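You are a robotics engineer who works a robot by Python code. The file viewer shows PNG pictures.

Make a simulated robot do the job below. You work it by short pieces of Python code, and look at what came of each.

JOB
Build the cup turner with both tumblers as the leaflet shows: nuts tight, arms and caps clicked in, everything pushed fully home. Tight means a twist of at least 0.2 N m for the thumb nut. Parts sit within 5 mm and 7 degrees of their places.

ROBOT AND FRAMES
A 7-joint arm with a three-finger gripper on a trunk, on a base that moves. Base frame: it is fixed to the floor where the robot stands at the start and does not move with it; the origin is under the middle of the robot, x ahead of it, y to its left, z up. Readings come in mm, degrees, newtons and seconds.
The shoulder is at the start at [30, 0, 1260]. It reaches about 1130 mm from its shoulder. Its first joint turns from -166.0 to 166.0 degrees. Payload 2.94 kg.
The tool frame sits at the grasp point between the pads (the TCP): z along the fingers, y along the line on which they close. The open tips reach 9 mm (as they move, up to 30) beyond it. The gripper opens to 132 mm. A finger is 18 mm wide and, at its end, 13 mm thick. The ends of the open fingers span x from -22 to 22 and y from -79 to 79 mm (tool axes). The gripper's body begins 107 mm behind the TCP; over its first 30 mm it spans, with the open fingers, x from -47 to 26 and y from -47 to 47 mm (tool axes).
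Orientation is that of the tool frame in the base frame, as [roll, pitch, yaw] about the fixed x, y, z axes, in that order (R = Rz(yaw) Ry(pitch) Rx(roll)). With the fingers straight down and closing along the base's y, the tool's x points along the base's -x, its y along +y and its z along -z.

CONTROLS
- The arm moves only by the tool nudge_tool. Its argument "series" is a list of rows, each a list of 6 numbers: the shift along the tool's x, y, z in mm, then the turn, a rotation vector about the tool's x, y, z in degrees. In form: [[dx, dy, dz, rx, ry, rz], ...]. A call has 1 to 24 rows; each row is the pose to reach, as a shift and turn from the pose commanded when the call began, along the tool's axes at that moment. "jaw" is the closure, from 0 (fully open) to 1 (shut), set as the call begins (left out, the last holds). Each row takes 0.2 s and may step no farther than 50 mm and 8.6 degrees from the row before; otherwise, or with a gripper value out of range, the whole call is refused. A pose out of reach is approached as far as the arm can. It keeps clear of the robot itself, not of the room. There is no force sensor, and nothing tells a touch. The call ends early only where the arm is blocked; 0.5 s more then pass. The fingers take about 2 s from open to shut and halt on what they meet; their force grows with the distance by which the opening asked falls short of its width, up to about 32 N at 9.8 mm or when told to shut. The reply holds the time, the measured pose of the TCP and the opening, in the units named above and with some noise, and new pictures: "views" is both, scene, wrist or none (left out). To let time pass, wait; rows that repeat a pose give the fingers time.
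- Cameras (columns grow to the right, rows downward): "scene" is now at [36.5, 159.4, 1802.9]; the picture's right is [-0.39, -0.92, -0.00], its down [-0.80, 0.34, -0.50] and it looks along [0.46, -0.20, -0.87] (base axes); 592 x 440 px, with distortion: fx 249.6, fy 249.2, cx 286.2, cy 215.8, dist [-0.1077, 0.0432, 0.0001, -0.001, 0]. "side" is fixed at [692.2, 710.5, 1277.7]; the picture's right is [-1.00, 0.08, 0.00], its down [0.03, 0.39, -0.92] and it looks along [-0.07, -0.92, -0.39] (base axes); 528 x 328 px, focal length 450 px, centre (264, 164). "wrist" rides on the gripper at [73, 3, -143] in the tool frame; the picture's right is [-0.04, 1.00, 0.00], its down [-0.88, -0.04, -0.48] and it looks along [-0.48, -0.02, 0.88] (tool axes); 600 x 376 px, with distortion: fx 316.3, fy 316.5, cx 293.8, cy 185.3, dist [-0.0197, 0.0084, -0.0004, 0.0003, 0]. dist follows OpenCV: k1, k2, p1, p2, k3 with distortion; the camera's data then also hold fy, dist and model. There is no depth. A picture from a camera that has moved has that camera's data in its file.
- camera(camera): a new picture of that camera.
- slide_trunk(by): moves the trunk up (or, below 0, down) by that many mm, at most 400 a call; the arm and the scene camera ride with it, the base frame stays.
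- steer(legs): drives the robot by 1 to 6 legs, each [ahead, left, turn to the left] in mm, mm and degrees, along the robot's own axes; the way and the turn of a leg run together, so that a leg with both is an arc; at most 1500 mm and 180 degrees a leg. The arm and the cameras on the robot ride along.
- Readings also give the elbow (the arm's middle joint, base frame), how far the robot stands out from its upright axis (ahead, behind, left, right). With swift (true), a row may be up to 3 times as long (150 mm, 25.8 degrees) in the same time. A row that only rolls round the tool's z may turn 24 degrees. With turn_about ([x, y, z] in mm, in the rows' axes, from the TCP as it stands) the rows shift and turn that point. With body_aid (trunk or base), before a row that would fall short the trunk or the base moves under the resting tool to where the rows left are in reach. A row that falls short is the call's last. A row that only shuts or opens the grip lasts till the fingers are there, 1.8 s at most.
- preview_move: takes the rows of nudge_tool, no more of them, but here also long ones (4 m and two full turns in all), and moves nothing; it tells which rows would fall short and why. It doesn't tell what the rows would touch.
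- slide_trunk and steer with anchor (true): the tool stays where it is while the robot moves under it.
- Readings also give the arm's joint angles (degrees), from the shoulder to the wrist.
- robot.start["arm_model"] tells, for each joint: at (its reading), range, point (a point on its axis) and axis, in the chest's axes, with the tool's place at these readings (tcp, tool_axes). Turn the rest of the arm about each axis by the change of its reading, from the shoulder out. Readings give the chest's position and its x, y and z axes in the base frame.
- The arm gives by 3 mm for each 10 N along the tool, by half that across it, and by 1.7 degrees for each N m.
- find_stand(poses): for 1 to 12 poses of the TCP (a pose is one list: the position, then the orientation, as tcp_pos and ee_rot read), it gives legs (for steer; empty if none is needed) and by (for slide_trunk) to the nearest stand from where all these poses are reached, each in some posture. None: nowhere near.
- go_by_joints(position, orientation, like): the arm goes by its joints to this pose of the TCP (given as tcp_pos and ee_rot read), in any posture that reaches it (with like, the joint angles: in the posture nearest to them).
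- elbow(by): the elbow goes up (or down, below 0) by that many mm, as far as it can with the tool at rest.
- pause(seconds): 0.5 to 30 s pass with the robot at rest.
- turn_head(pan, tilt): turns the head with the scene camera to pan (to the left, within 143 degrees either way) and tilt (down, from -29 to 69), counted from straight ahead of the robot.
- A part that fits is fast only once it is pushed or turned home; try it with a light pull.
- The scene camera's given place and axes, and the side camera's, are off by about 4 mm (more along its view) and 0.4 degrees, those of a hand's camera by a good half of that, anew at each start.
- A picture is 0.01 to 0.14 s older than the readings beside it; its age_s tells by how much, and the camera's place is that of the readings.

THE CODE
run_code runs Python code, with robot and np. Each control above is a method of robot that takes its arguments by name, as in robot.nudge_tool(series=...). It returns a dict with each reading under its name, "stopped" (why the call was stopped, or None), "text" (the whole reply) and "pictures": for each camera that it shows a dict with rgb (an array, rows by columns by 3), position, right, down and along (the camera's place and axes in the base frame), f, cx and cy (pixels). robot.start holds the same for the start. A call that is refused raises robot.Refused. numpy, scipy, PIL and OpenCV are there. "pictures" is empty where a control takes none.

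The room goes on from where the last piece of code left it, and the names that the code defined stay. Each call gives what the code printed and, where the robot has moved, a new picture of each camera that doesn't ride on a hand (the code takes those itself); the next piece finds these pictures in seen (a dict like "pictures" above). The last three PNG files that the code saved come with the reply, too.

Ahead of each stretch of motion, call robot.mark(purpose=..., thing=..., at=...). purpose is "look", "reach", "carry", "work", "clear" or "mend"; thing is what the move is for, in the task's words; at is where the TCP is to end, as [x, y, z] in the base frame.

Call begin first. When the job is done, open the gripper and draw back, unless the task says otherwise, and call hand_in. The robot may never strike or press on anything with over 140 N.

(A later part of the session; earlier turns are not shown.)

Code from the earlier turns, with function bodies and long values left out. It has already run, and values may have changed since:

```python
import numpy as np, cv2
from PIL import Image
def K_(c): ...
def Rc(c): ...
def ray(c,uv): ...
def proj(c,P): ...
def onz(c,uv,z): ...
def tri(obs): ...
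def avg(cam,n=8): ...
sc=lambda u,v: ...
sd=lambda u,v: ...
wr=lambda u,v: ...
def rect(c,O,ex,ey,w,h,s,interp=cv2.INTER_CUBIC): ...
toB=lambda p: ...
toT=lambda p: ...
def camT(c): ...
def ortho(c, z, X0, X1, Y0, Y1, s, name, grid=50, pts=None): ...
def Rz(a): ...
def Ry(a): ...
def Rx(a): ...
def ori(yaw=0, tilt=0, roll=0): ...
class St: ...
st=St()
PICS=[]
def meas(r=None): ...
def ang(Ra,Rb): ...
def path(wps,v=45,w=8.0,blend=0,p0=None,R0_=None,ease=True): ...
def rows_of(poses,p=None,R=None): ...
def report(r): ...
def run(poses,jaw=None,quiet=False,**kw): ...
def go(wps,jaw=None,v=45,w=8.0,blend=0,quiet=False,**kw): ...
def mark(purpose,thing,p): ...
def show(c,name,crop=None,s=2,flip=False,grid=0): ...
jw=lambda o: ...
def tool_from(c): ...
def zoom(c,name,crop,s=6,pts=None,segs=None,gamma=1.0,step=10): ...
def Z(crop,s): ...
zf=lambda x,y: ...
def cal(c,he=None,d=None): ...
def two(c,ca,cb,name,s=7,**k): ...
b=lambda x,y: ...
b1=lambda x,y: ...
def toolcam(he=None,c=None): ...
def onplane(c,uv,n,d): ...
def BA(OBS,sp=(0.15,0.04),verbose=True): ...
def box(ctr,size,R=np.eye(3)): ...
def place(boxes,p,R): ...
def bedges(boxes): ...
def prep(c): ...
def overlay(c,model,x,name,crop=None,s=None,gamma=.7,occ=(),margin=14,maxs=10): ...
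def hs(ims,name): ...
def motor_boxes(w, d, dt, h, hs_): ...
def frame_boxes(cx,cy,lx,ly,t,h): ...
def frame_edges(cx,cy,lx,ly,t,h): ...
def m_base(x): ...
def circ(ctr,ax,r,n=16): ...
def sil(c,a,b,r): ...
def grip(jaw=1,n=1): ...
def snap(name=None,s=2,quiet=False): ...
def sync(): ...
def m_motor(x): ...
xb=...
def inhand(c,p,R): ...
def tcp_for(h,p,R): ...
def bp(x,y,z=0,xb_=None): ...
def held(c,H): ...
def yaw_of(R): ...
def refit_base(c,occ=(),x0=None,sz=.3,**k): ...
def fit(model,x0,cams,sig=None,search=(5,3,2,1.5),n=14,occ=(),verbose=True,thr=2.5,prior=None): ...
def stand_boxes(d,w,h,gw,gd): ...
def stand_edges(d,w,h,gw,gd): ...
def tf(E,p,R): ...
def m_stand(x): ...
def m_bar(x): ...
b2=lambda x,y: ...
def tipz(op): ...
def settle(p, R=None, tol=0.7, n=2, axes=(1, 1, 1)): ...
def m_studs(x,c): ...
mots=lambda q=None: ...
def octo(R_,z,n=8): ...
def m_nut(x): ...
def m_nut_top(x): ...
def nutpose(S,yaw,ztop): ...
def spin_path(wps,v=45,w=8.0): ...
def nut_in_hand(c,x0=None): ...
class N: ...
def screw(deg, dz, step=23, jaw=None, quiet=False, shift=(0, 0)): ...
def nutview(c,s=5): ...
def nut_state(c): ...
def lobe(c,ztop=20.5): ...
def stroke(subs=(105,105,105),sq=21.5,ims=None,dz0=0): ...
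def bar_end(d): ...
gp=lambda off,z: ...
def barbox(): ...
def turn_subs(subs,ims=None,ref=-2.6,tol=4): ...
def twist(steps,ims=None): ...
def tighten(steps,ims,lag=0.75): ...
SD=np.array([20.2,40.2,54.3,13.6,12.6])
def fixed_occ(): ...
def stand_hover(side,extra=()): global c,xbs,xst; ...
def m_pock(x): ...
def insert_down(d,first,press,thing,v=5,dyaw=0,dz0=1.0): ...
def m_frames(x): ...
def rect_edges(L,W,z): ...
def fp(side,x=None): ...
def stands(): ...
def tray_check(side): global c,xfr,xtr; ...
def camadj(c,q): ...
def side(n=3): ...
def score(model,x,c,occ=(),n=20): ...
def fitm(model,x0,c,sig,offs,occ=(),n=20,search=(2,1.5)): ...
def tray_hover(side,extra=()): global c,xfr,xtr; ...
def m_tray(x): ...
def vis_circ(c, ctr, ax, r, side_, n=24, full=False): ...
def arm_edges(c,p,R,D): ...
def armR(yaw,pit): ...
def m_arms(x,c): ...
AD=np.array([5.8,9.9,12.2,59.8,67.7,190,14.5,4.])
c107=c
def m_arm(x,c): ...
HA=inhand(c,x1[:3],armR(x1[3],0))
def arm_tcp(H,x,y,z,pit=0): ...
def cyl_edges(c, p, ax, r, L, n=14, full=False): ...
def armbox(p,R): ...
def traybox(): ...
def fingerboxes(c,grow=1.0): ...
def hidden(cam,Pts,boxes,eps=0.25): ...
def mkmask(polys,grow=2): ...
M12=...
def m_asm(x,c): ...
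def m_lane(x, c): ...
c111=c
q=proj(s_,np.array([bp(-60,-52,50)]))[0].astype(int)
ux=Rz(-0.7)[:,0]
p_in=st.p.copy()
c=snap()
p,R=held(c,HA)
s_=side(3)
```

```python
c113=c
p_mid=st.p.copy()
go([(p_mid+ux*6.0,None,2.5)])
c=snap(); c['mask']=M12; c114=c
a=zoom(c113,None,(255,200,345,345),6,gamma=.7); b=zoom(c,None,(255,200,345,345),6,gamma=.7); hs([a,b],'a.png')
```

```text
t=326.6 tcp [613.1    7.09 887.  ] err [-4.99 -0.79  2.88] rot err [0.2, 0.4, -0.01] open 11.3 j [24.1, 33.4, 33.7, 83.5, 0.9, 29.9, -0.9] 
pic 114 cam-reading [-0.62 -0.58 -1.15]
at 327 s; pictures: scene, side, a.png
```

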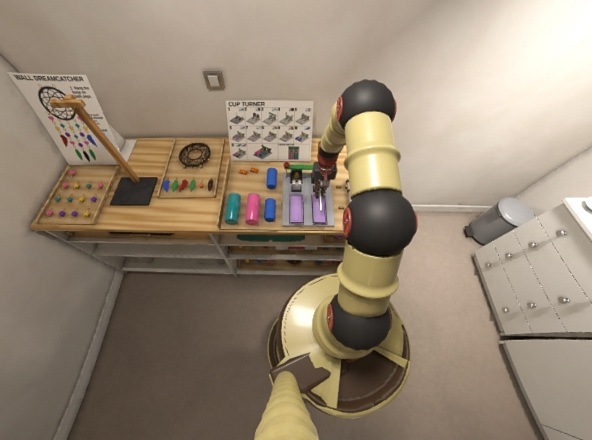

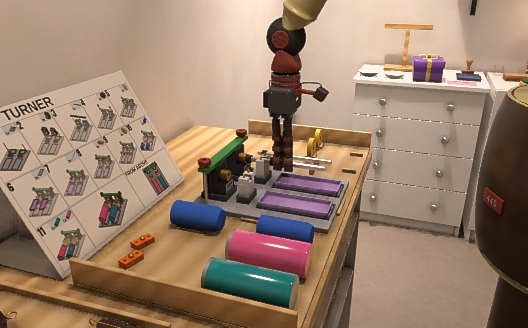

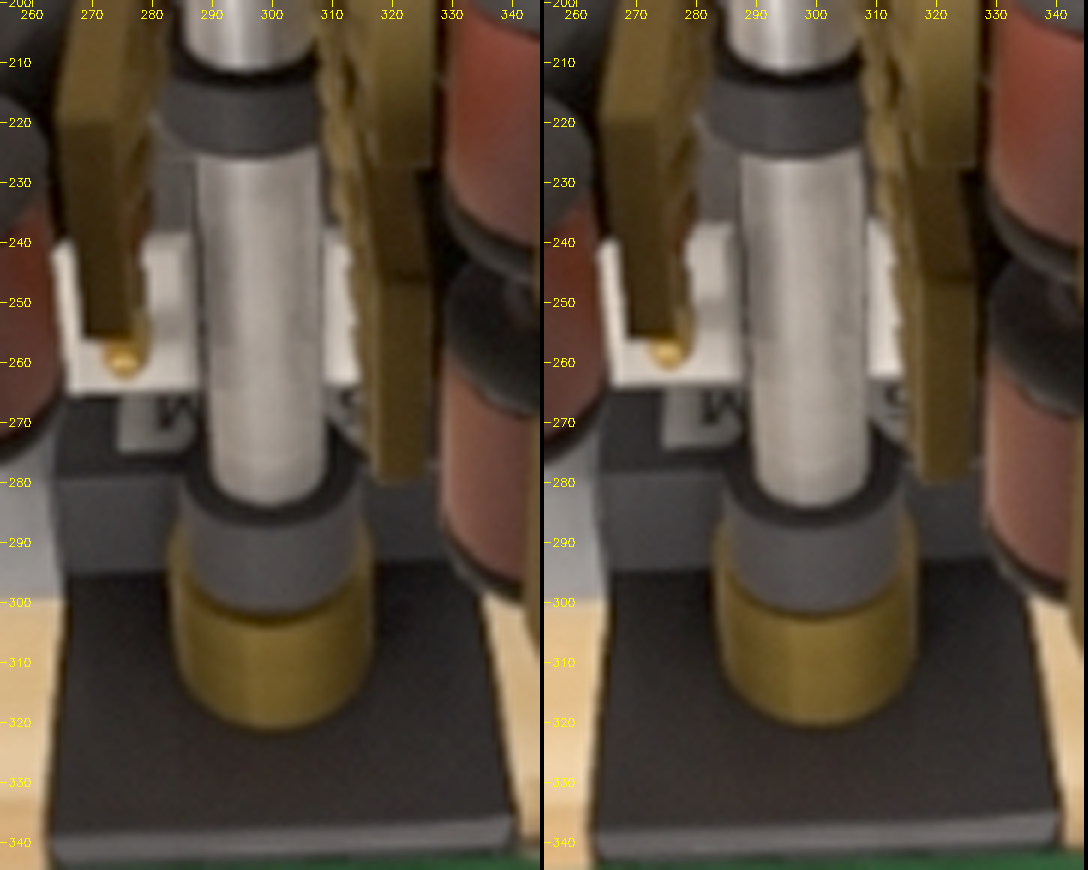

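```python
go([(p_mid-ux*2.6,None,3)])
c=snap(); c['mask']=M12; c115=c
a=zoom(c114,None,(255,200,345,345),6,gamma=.7); b=zoom(c,None,(255,200,345,345),6,gamma=.7); hs([a,b],'a.png')
```

```text
t=327.4 tcp [613.1    7.09 887.  ] err [ 3.61 -0.89  2.88] rot err [0.3, 0.3, -0.01] open 11.3 j [24.1, 32.8, 33.9, 84.1, 1.1, 29.4, -1.1] 
pic 115 cam-reading [-0.8   0.17  0.55]
at 327 s; pictures: scene, side, a.png
```

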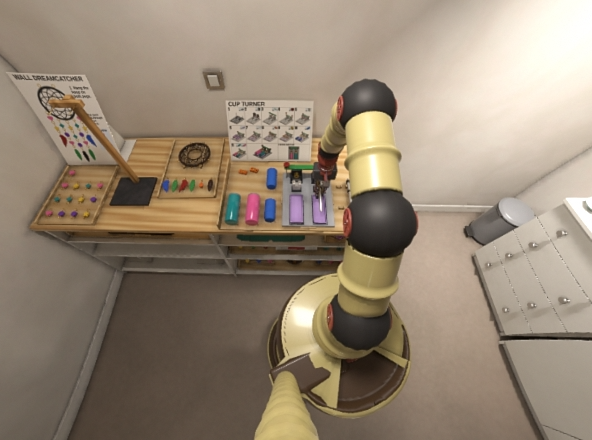

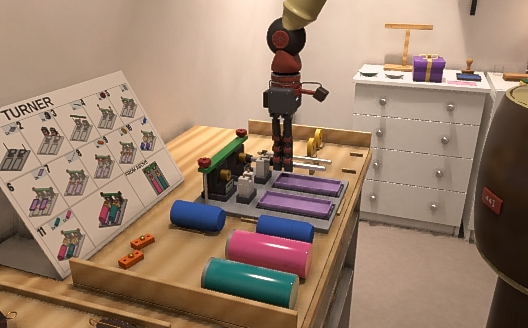

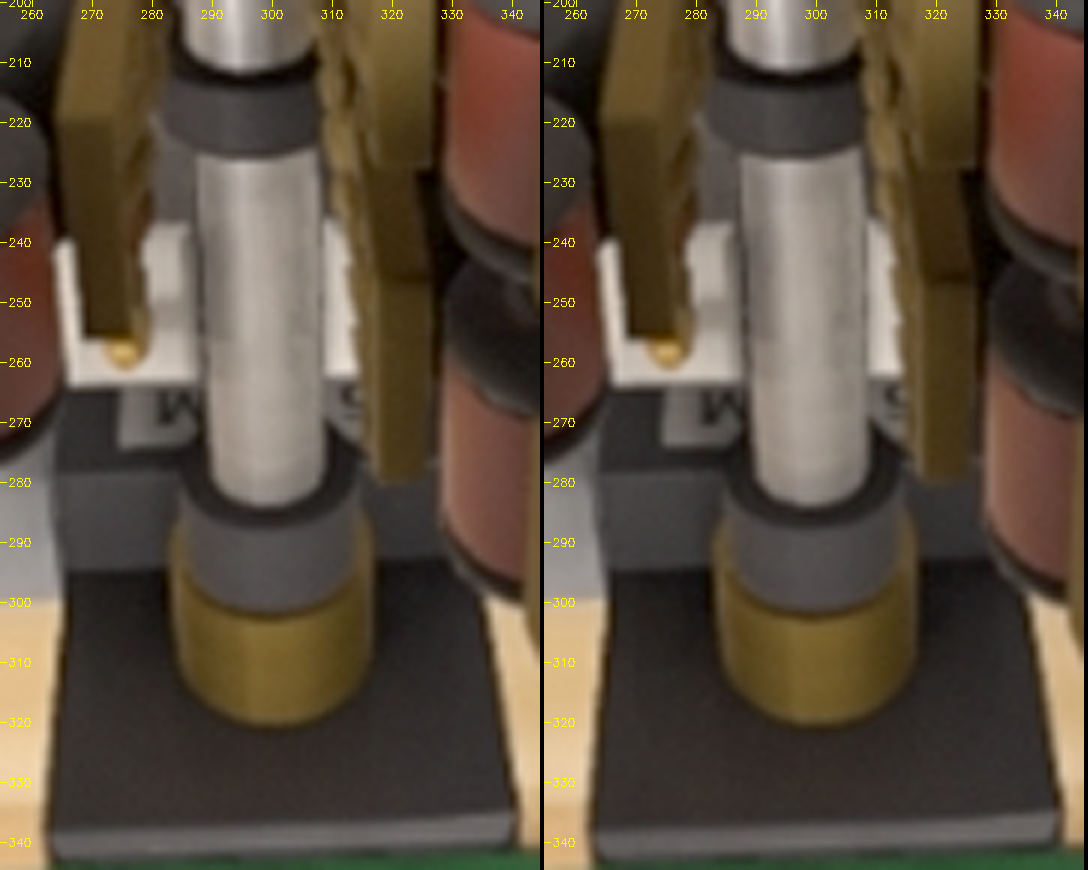

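```python
pm=meas()[0]
mark('clear','arm',[pm[0],pm[1],912])
go([(np.array([pm[0]-0.3,st.p[1]-0.5,885.8]),None)],jaw=jw(25),quiet=True)
grip(jw(25))
gB=np.array([624.3,-143.6,841.5])
go([(np.array([pm[0]-1,pm[1],912]),None,15)],quiet=True)
mark('reach','arm',gB)
go([(np.array([pm[0]+2,pm[1]-25,916]),ori(-0.9),30),(np.array([gB[0],gB[1]+25,895]),None,40),(gB+[0,0,28],None,25)])
c=snap('a.png'); c['mask']=c107['mask']
x1=fit(m_arm,[717.9,-145.3,826,-0.9,0],[c],sig=[3,3,0.3,2,0],search=(4,3,2,1.5),n=8)
print('shaft at tcp', inhand(c,x1[:3]+armR(x1[3],0)@[-93.5,0,0],np.eye(3))[0])
s_=side(3); zoom(s_,'b.png',(215,125,345,190),8,gamma=.8)
```

```text
t=328.4 tcp [612.88   5.58 887.2 ] err [ 0.08 -1.9   1.4 ] rot err [0.4, -0.1, -0.01] open 25.0 j [24.2, 32.6, 34.0, 84.2, 1.2, 28.9, -1.3] 
t=331.1 tcp [ 623.15 -144.17  869.6 ] err [-1.15 -0.57  0.1 ] rot err [0.1, 0.1, 0.2] open 25.0 j [38.2, 37.8, 32.6, 78.6, 0.2, 30.9, -14.4] 
pic 116 cam-reading [ 0.21 -1.   -2.28]
fit [ 718.08 -145.32  825.96   -1.      0.  ] sd [0.22 0.11 0.27 0.07] n [311] med px [0.24]
shaft at tcp [-1.52  0.44 43.64]
at 331 s; pictures: scene, side, a.png, b.png
```

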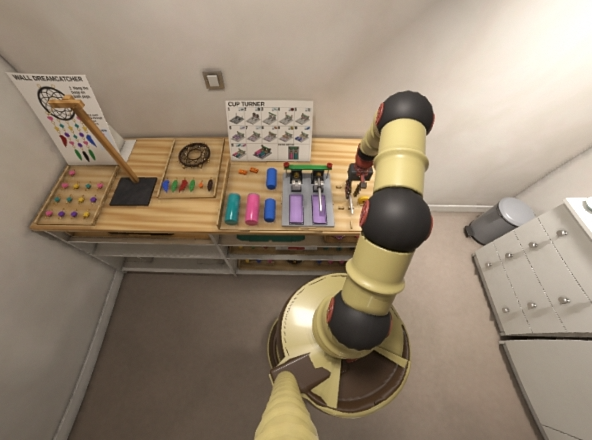

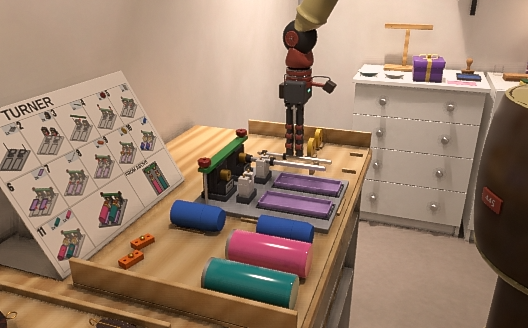

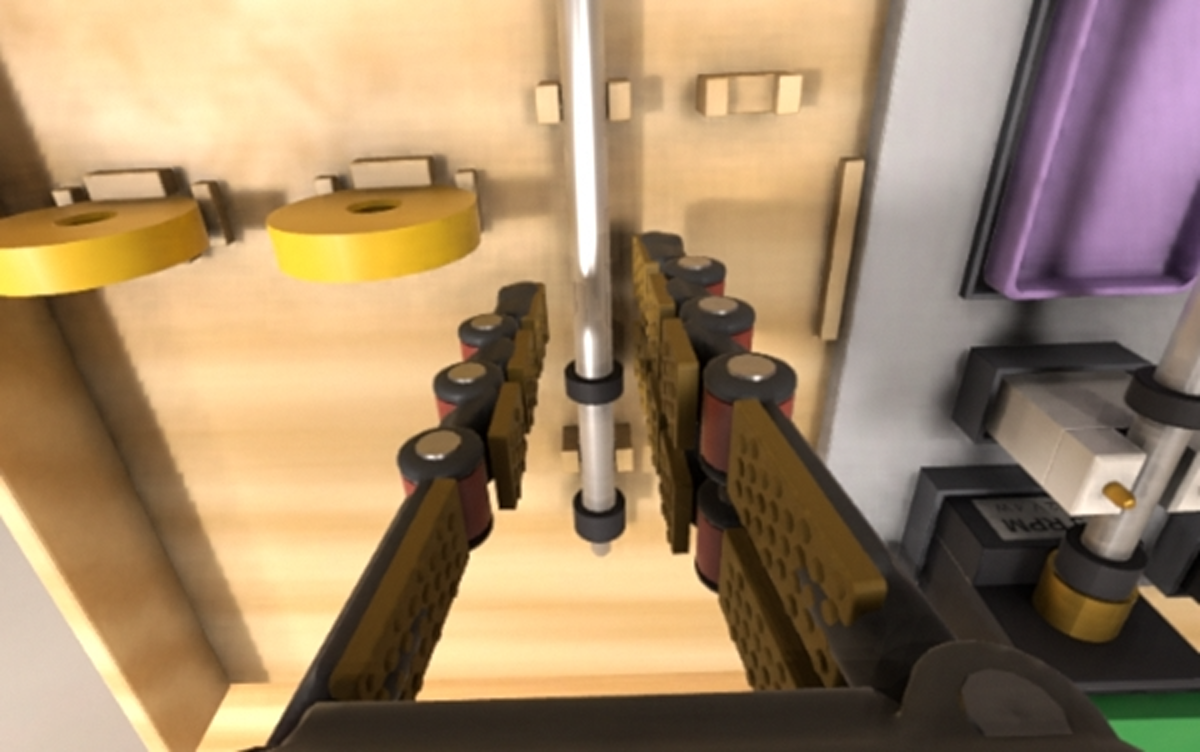

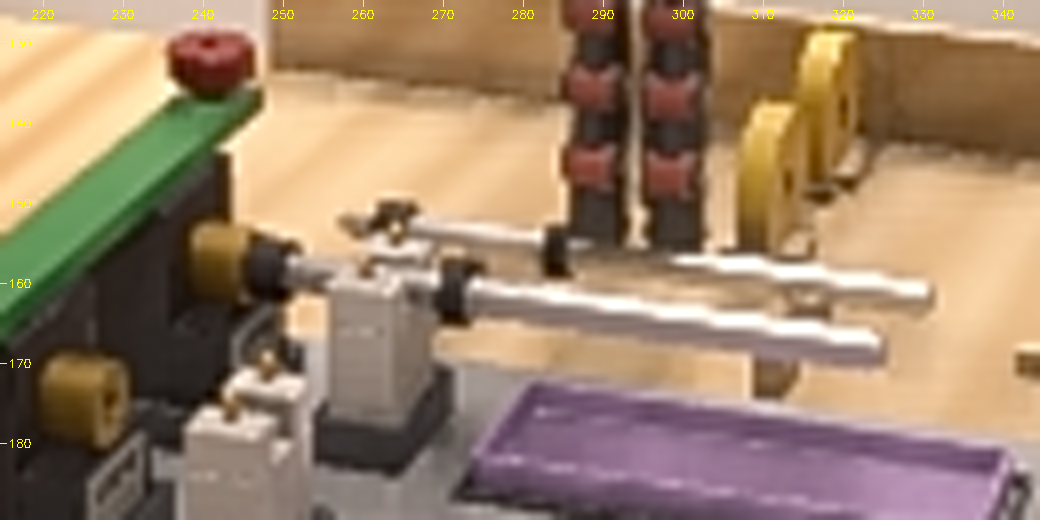

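```python
c116=c
go([(np.array([624.8,-143.3,850]),None,15),(np.array([624.8,-143.3,840.7]),None,8)])
grip(1)
c=snap('a.png'); c['mask']=M12
x1=fit(m_arm,x1,[c],sig=[3,3,0.3,2,0],search=(4,3,2,1.5),n=8)
HB=inhand(c,x1[:3],armR(x1[3],0)); print(HB[0],yaw_of(HB[1]))
```

```text
t=332.4 tcp [ 624.57 -144.43  840.7 ] err [-0.23 -1.13  0.  ] rot err [0.1, 0.1, 0.2] open 25.0 j [38.1, 40.7, 33.0, 76.8, 0.2, 29.3, -14.3] 
t=333.5 tcp [ 624.72 -144.8   840.7 ] err [-0.08 -1.5   0.  ] rot err [0.1, 0.1, 0.2] open 11.1 j [38.1, 40.8, 33.0, 76.6, 0.2, 29.4, -14.3] 
pic 117 cam-reading [ 2.28 -0.06 -0.7 ]
fit [ 717.07 -146.14  825.71   -0.83    0.  ] sd [0.24 0.11 0.26 0.06] n [232] med px [0.31]
[-92.38  -0.23  14.83] -179.87337817237363
at 334 s; pictures: scene, side, a.png
```

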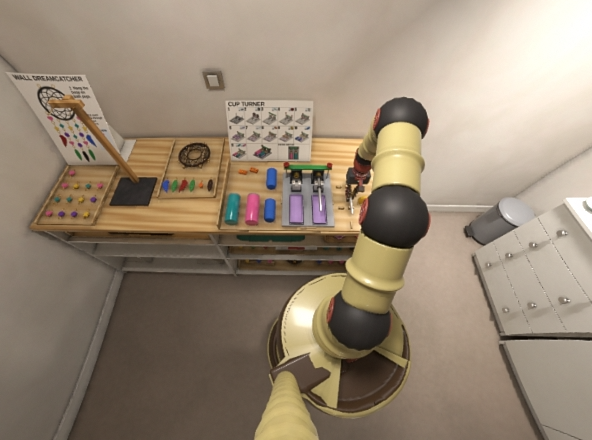

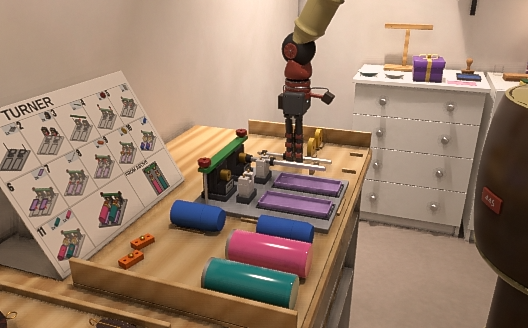

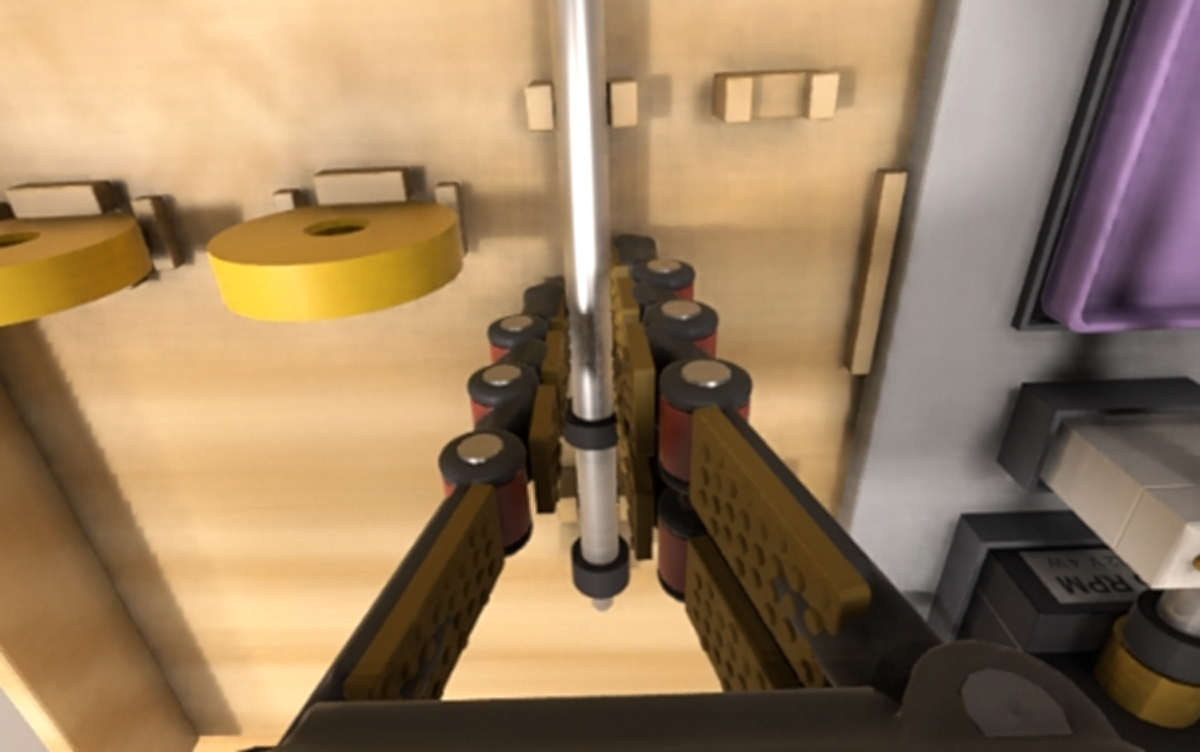

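```python
pt,Rt=arm_tcp(HB,-40.2,52,17.0); pt[1]+=0.6; Rt=Rz(0.1)@Rt; print(pt)
mark('carry','arm',arm_tcp(HB,-40.2,52,0)[0])
p0=st.p.copy()
go([(p0+[0,0,15],None,12),(np.array([p0[0]-8,p0[1]+25,895]),Rt,40),(np.array([pt[0]-2,-50,922]),Rt,45),(np.array([pt[0]-1,60,922]),Rt,45),(pt+[0,-6,12],Rt,35),(pt+[0,0,5],Rt,10),(pt,Rt,5)])
c=snap(); c['mask']=M12
p,R=held(c,HB); print('arm',p,yaw_of(R))
x1=fit(m_arm,np.r_[p,yaw_of(R),0],[c],sig=[2,2,0,2,1],search=(3,2,1.5),n=8)
zoom(c,'a.png',(250,190,350,340),6,gamma=.7); show(c,'b.png')
```

```text
[600.02 111.49 902.69]
t=337.2 tcp [599.13 110.06 906.8 ] err [-0.9  -1.43  4.11] rot err [0.2, 0.1, 0.12] open 11.1 j [13.8, 29.9, 34.3, 85.4, 0.7, 30.4, 9.5] 
pic 118 cam-reading [ 1.47 -0.08 -0.39]
arm [691.45 108.94 891.65] -0.7271448476375693
fit [691.29 109.06 891.65  -0.65   0.41] sd [0.24 0.12 0.06 0.3 ] n [227] med px [0.27]
at 337 s; pictures: scene, side, a.png, b.png
```

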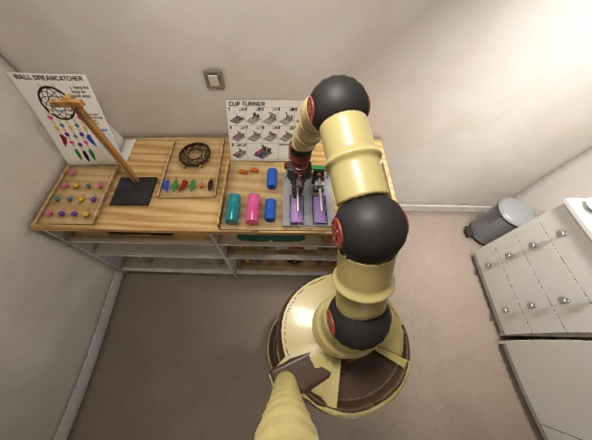

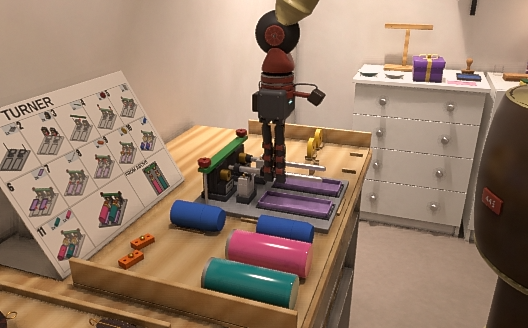

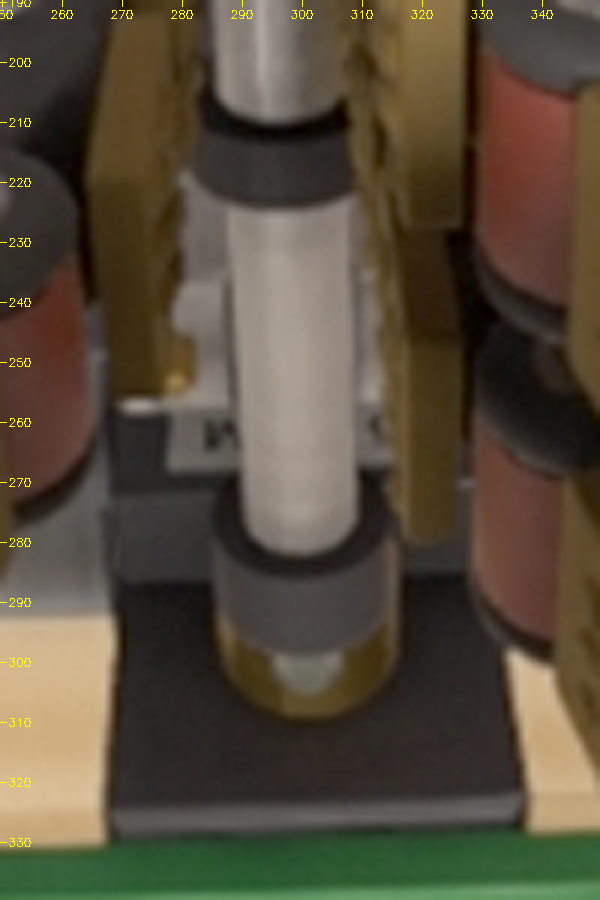

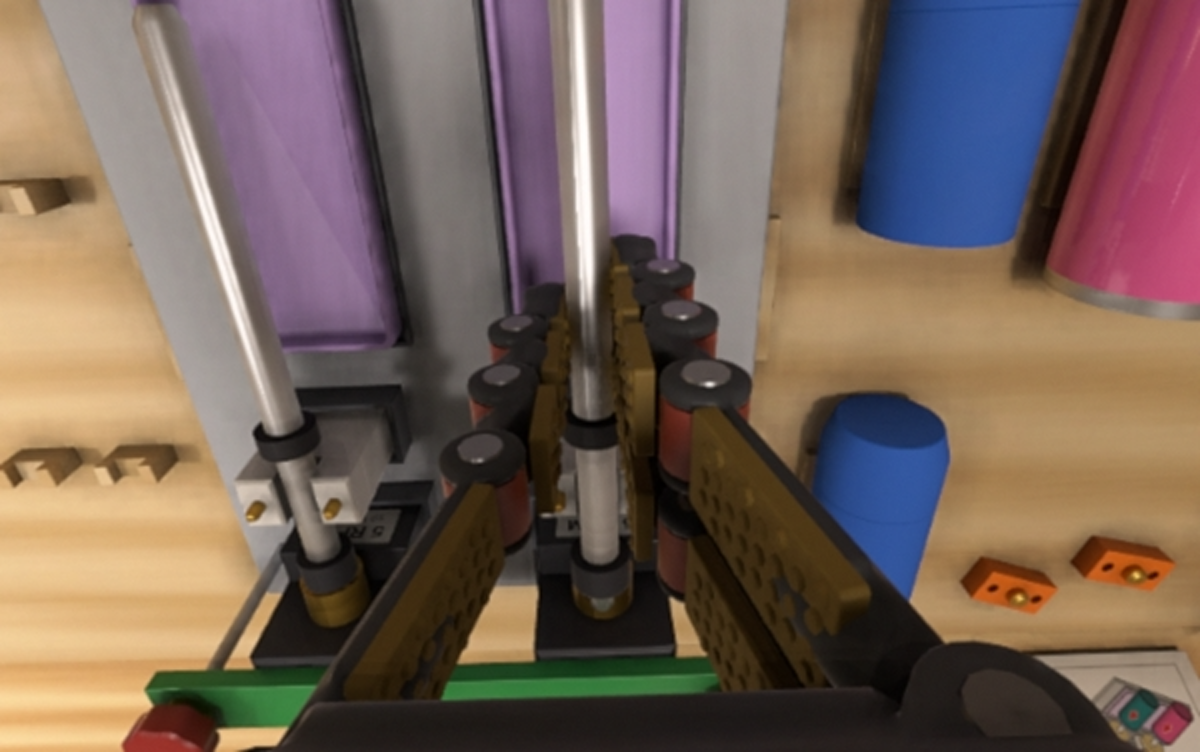

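```python
c118=c
print('stand back edge',onz(c,(277,258.5),876.2),'outer corner',onz(c,(269.7,258.5),876.2),'groove edge',onz(c,(287.7,250),876.2),'pin top',onz(c,(279,253),883))
print('coupling centre top',onz(c,(301.3,309.3),882.3), 'arm',p, 'back',p+R@[-12.2,0,0],'at stand', p+R@[-26,0,0],'tip',p+R@[14.5,0,0])
print('motor edge',onz(c,(268,324.5),895),onz(c,(336.7,322),895))
```

```text
stand back edge [677.85  93.59 876.2 ] outer corner [677.53  88.44 876.2 ] groove edge [670.66 101.62 876.2 ] pin top [667.2   96.03 883.  ]
coupling centre top [723.64 108.63 882.3 ] arm [691.45 108.94 891.65] back [679.25 109.09 891.67] at stand [665.45 109.27 891.69] tip [705.95 108.75 891.62]
motor edge [722.97  84.12 895.  ] [723.63 133.84 895.  ]
at 337 s; pictures: none, as the robot has not moved
```

```python
go([(st.p+[0.5,-0.4,-3.3],None,3)])
c=snap(); c['mask']=M12
p,R=held(c,HB); print('arm',p,yaw_of(R))
a=zoom(c111,None,(255,200,345,345),6,gamma=.7); b=zoom(c,None,(255,200,345,345),6,gamma=.7); hs([a,b],'a.png')
```

```text
t=338.1 tcp [599.95 110.41 901.  ] err [-0.57 -0.68  1.61] rot err [0.2, 0.1, 0.12] open 11.1 j [13.8, 30.3, 34.4, 85.2, 0.7, 29.9, 9.5] 
pic 119 cam-reading [ 0.18 -1.12  0.4 ]
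arm [692.28 109.29 885.85] -0.7271448476375693
at 338 s; pictures: scene, side, a.png
```

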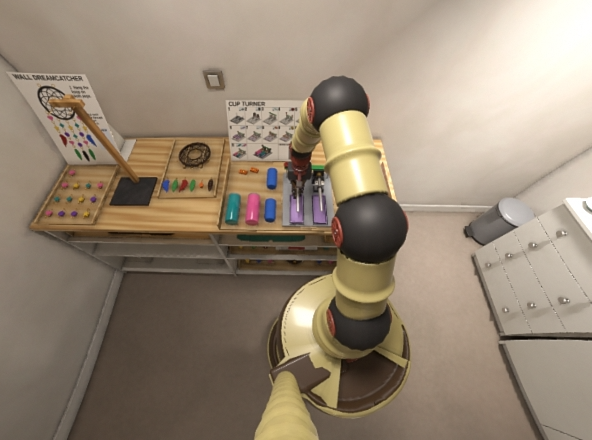

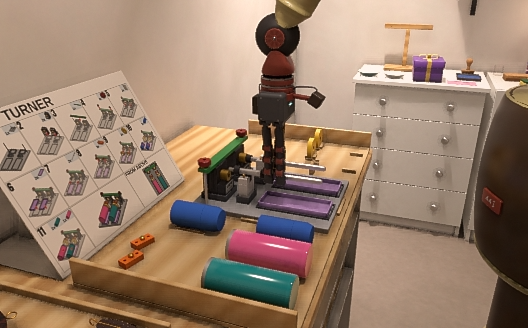

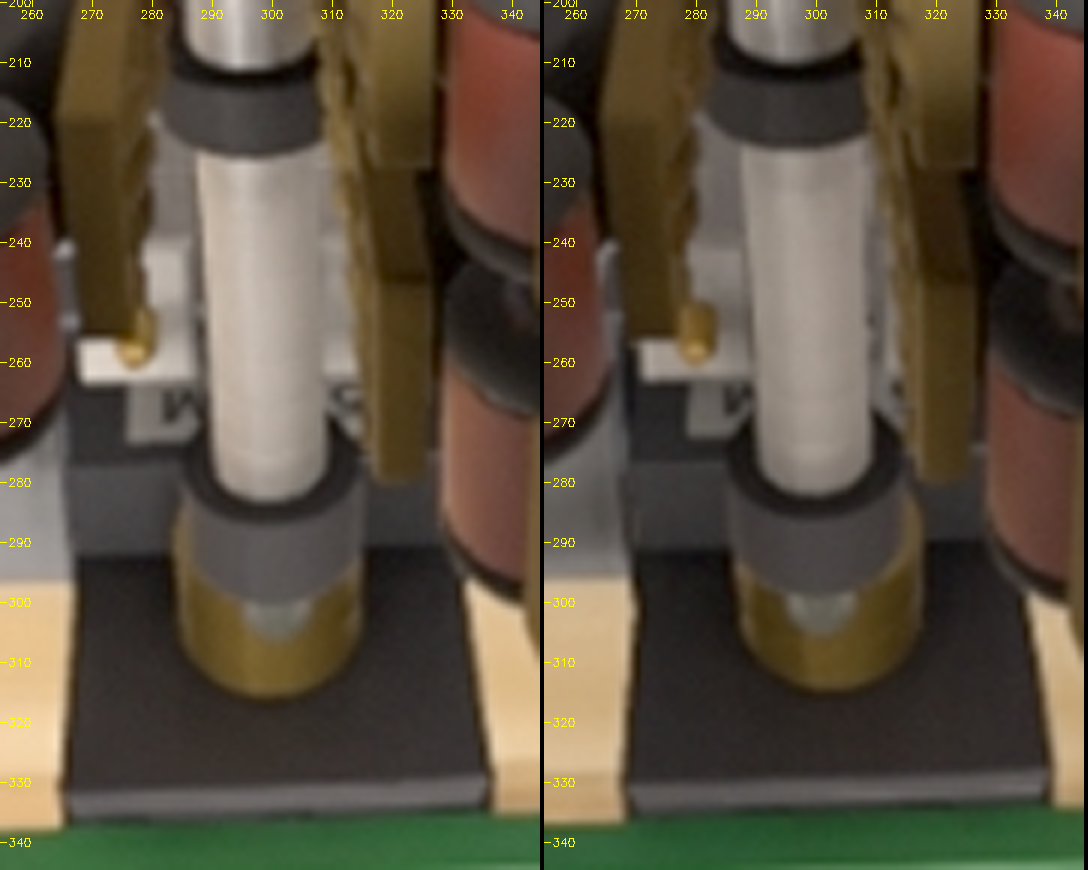

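```python
go([(st.p+[0,0.4,-15.0],None,3.5)])
c=snap(); c['mask']=M12
p,R=held(c,HB); print('arm',p,yaw_of(R))
x1=fit(m_arm,np.r_[p,yaw_of(R),0],[c],sig=[2,2,0,2,1],search=(3,2,1.5),n=8)
a=zoom(PICS[112],None,(255,200,345,345),6,gamma=.7); b=zoom(c,None,(255,200,345,345),6,gamma=.7); hs([a,b],'a.png')
```

```text
t=339.4 tcp [600.81 109.69 888.  ] err [ 0.29 -1.8   3.61] rot err [0.2, -0.3, 0.12] open 11.1 j [13.8, 31.6, 35.0, 84.5, 0.6, 28.3, 9.5] 
pic 120 cam-reading [ 1.85  0.24 -0.65]
arm [693.24 108.57 873.49] -0.7271463900047719
fit [693.74 108.28 873.49  -0.83   0.47] sd [0.53 0.15 0.07 0.56] n [168] med px [0.43]
at 339 s; pictures: scene, side, a.png
```

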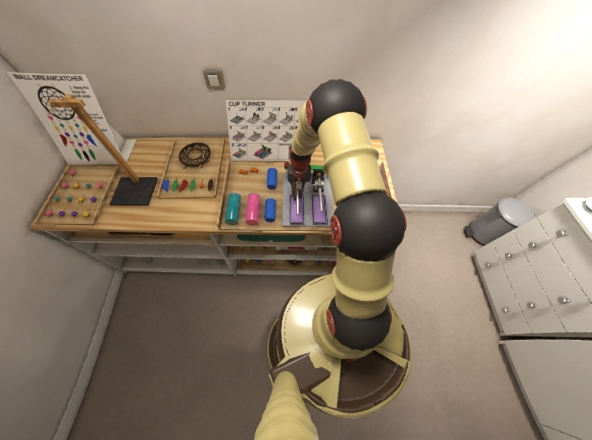

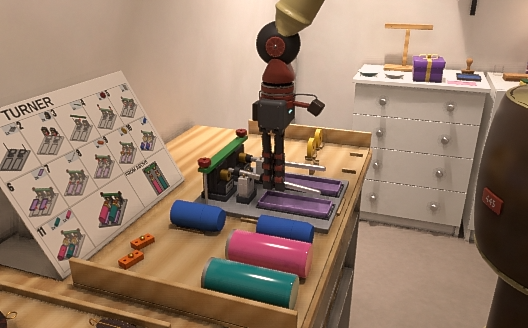

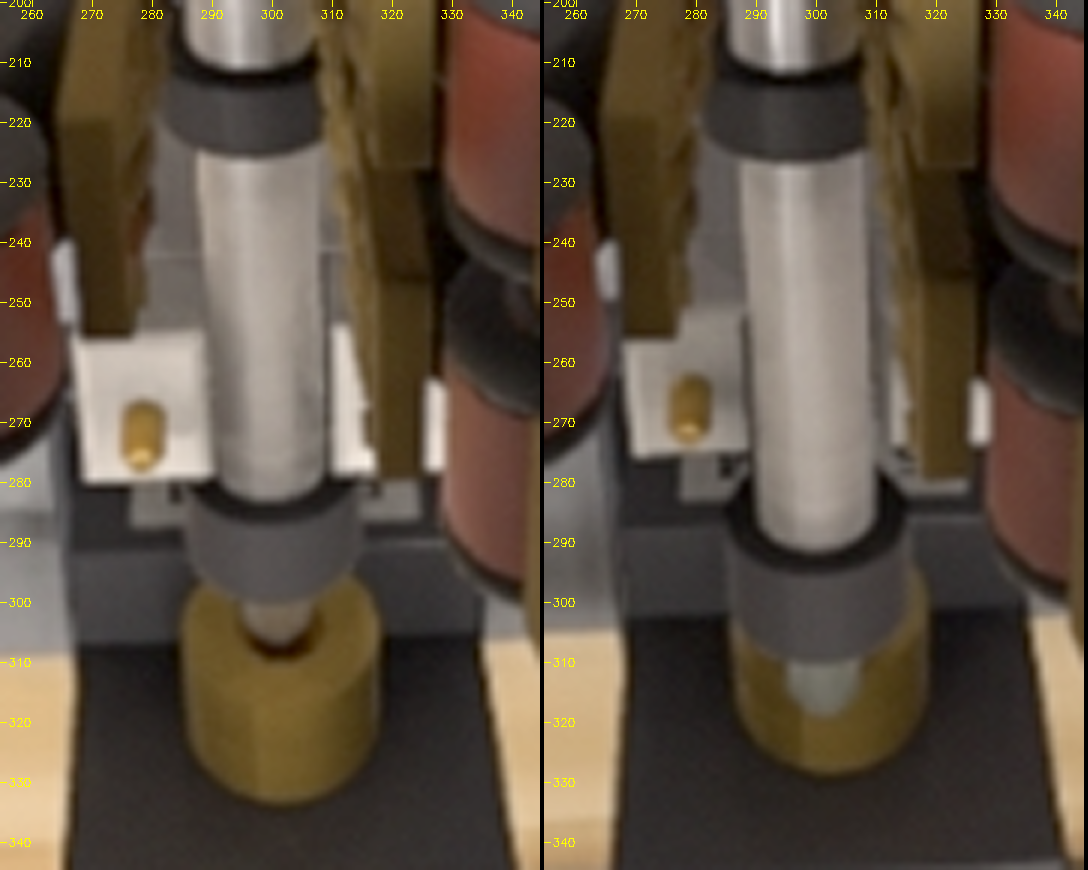

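```python
c120=c
def m_armp(x,c):
    R=armR(x[3],x[4]); return arm_edges(c,x[:3]+R@[92.4,0,0],R,AD),[]
g=p+R@[-92.4,0,0]; print(g)
s_=side(4)
xp=fit(m_armp,np.r_[g,yaw_of(R),-6.5],[c],sig=[2,2,1,2,3],search=(4,3,2,1.5),n=8)
Rp=armR(xp[3],xp[4]); pf=xp[:3]+Rp@[92.4,0,0]
print('face',pf,'tip',pf+Rp@[14.5,0,0],'tip centre',pf+Rp@[10.5,0,0],'collar back',pf+Rp@[-12.2,0,0])
overlay(c,m_armp,xp,'a.png',crop=(250,190,350,345),s=6)
a=overlay(s_,m_armp,xp,None,crop=(205,150,335,205),s=8,gamma=.8); b=zoom(s_,None,(205,150,335,205),8,gamma=.8); Image.fromarray(np.vstack([a,b])).save('b.png')
print('stand back edge',onz(c,(277,276),876.2),'coupling centre top',onz(c,(302.3,328.7),882.3))
```

```text
[600.85 109.74 873.01]
fit [600.57 109.71 873.81  -0.68  -6.29] sd [0.55 0.06 0.8  0.06 0.34] n [230] med px [0.27]
face [692.41 108.62 883.94] tip [706.82 108.45 885.53] tip centre [702.84 108.49 885.09] collar back [680.28 108.76 882.6 ]
stand back edge [678.48  93.97 876.2 ] coupling centre top [724.06 108.46 882.3 ]
at 339 s; pictures: a.png, b.png
```

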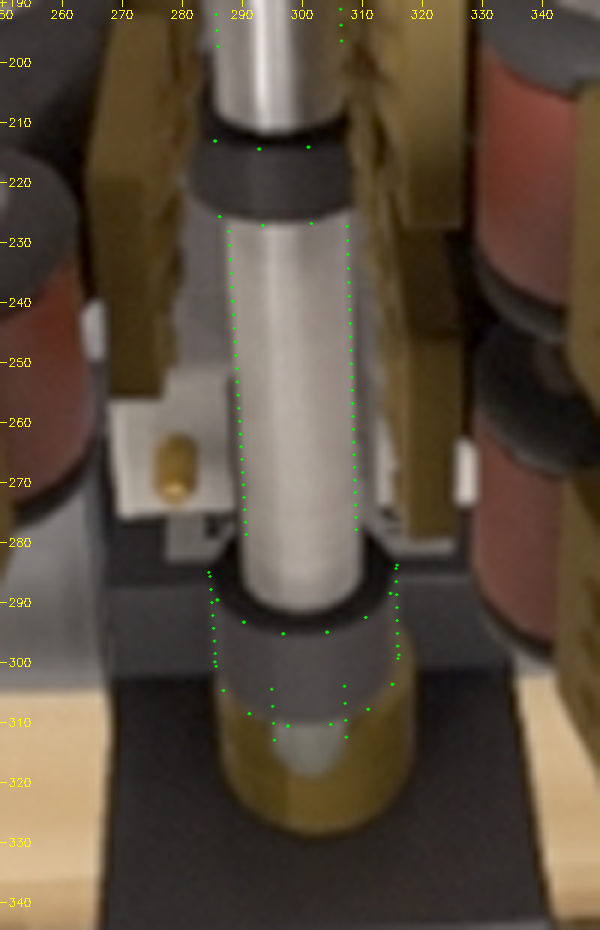

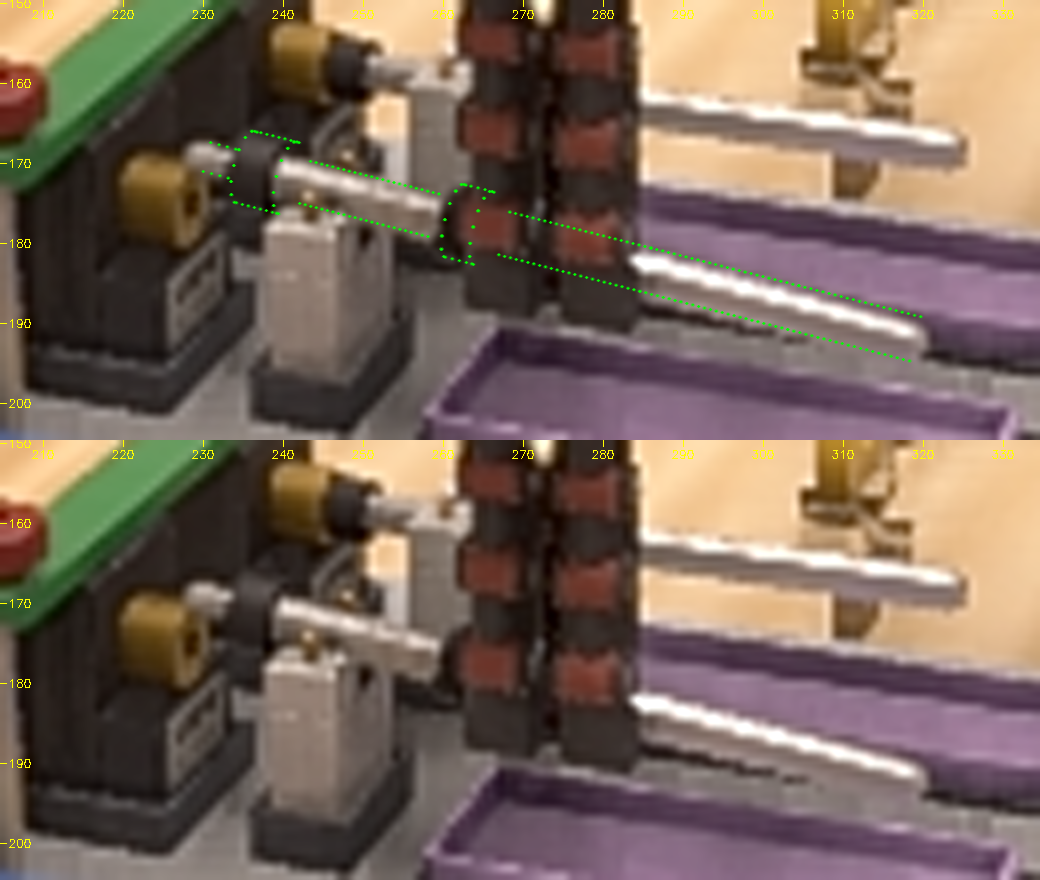

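```python
s_=side(12)
zoom(s_,'a.png',(215,160,265,195),20,gamma=.8,step=5)
zoom(cal(PICS[112]),'b.png',(420,230,560,345),7,gamma=.8)
print(s_['position'])
```

```text
[ 353.75  923.14 1276.98]
at 339 s; pictures: a.png, b.png
```

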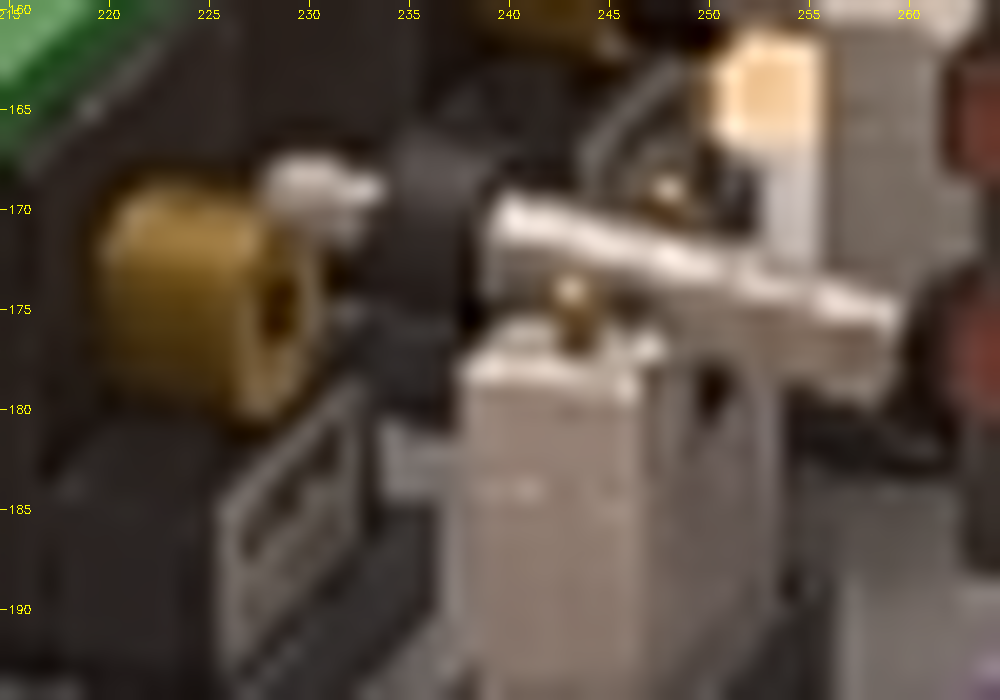

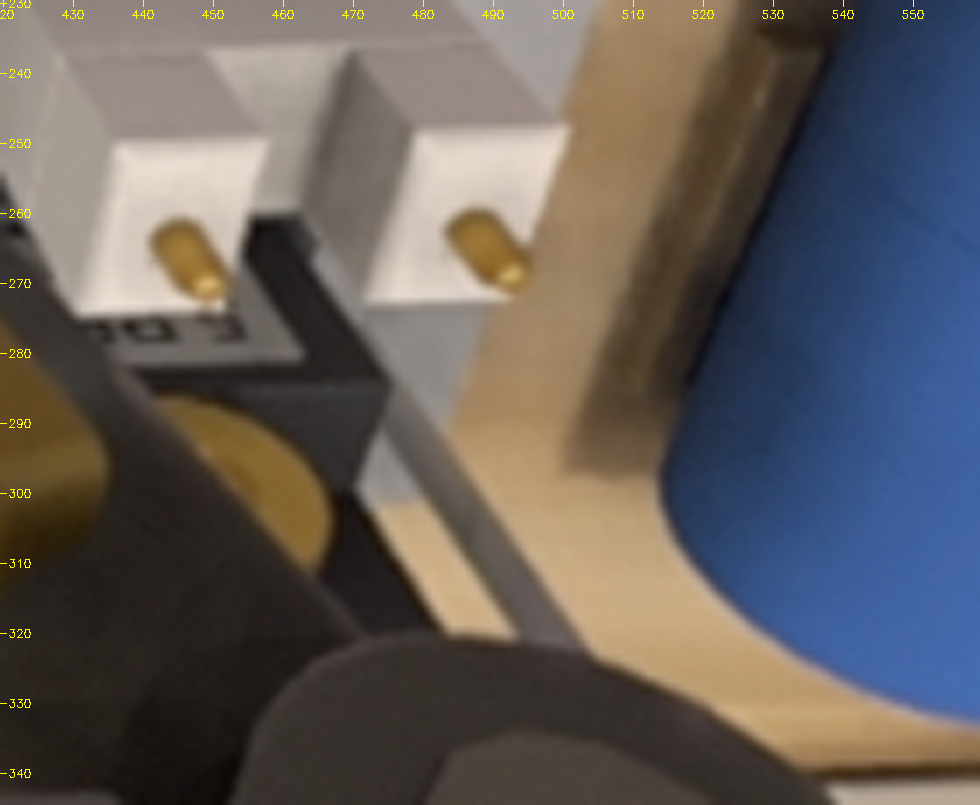

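```python
Yl=108.6
print('coupling face',onplane(s_,(228.5,175.3),[0,1,0],Yl))
print('pin tip',onplane(s_,(227.4,169.3),[0,1,0],Yl))
print('stand back',onplane(s_,(237.6,178.5),[0,1,0],Yl+20.1),'front',onplane(s_,(246.7,179.3),[0,1,0],Yl+20.1))
print('collar back (shaft root)',onplane(s_,(238.9,172),[0,1,0],Yl+5.5))
# left lane in wrist picture 110
c110=cal(PICS[110]); c110['mask']=M12
def m_cs(x,c):
    R=Rz(xb[2]); p=np.array([x[0],x[1],821.2]); pc=np.array([x[2],x[3],x[4]])
    return tf(stand_edges(*SD),p,R)+cyl_edges(c,pc,R[:,0],x[5],x[6],full=True),place(stand_boxes(*SD),p,R)
xx=fit(m_cs,[667,109.8,707,109,870.7,11.3,16],[c110],sig=[3,3,3,3,0,1,0],occ=m_base(xb)[1],search=(4,3,2,1.5),n=8)
overlay(c110,m_cs,xx,'a.png',crop=(395,180,500,320),s=6,occ=m_base(xb)[1])
xx2=fit(m_cs,[665.8,7,705,6.5,870.7,11.3,16],[c107],sig=[3,3,3,3,0,1,2],occ=m_base(xb)[1],search=(4,3,2,1.5),n=8)
```

```text
coupling face [708.43 108.6  869.95]
pin tip [710.56 108.6  883.86]
stand back [679.11 128.7  875.67] front [658.66 128.7  876.93]
collar back (shaft root) [681.78 114.1  884.04]
fit [667.36 111.58 707.15 111.1  870.7   11.87  16.  ] sd [0.11 0.09 0.22 0.35 0.26] n [194] med px [0.13]
fit [665.87   7.5  706.73   6.85 870.7   11.85  15.64] sd [0.09 0.09 0.15 0.12 0.09 0.51] n [244] med px [0.21]
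at 339 s; pictures: a.png
```

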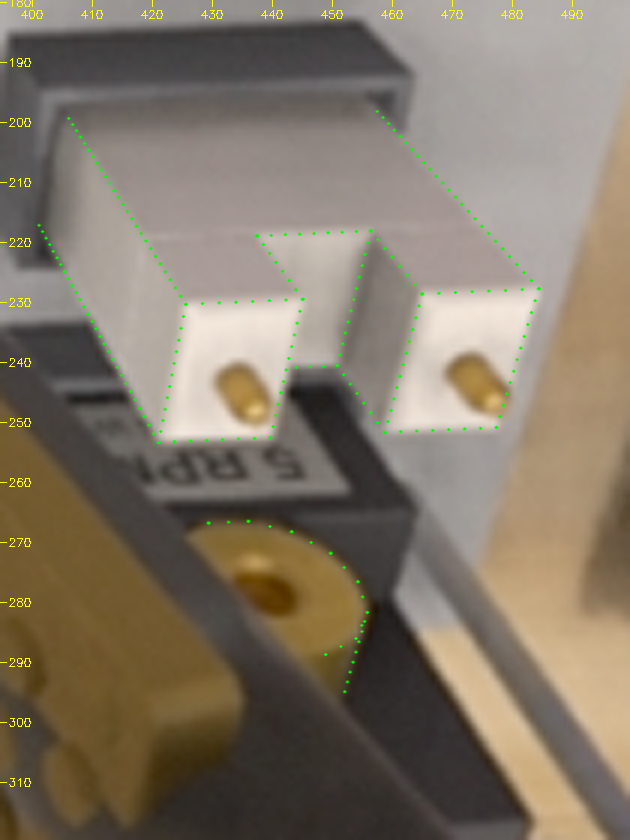

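```python
mark('mend','arm',meas()[0]+[-1.7,0,-2])
go([(st.p+[-1.8,0.3,0],None,3)])
c=snap(); c['mask']=M12
g=c['tp']+c['tR']@np.array([0,-0.2,14.2])
xp=fit(m_armp,np.r_[g,-0.7,-6.0],[c],sig=[2,2,0,2,3],search=(4,3,2,1.5),n=8)
Rp=armR(xp[3],xp[4]); pf=xp[:3]+Rp@[92.4,0,0]
print('face',pf,'tip',pf+Rp@[14.5,0,0],'collar back',pf+Rp@[-12.2,0,0])
a=zoom(c120,None,(255,200,345,345),6,gamma=.7); b=zoom(c,None,(255,200,345,345),6,gamma=.7); hs([a,b],'a.png')
s2=side(12); zoom(s2,'b.png',(215,160,265,195),20,gamma=.8,step=5)
```

```text
t=340.1 tcp [599.35 109.28 886.4 ] err [ 0.63 -2.51  2.01] rot err [0.1, 0.2, 0.02] open 11.1 j [13.9, 31.8, 35.0, 84.5, 0.8, 28.7, 9.4] 
pic 121 cam-reading [ 0.45  0.19 -3.01]
fit [599.02 109.29 872.2   -0.77  -5.75] sd [0.15 0.06 0.06 0.17] n [231] med px [0.28]
face [690.94 108.05 881.46] tip [705.37 107.86 882.91] collar back [678.81 108.22 880.24]
at 340 s; pictures: scene, side, a.png, b.png
```

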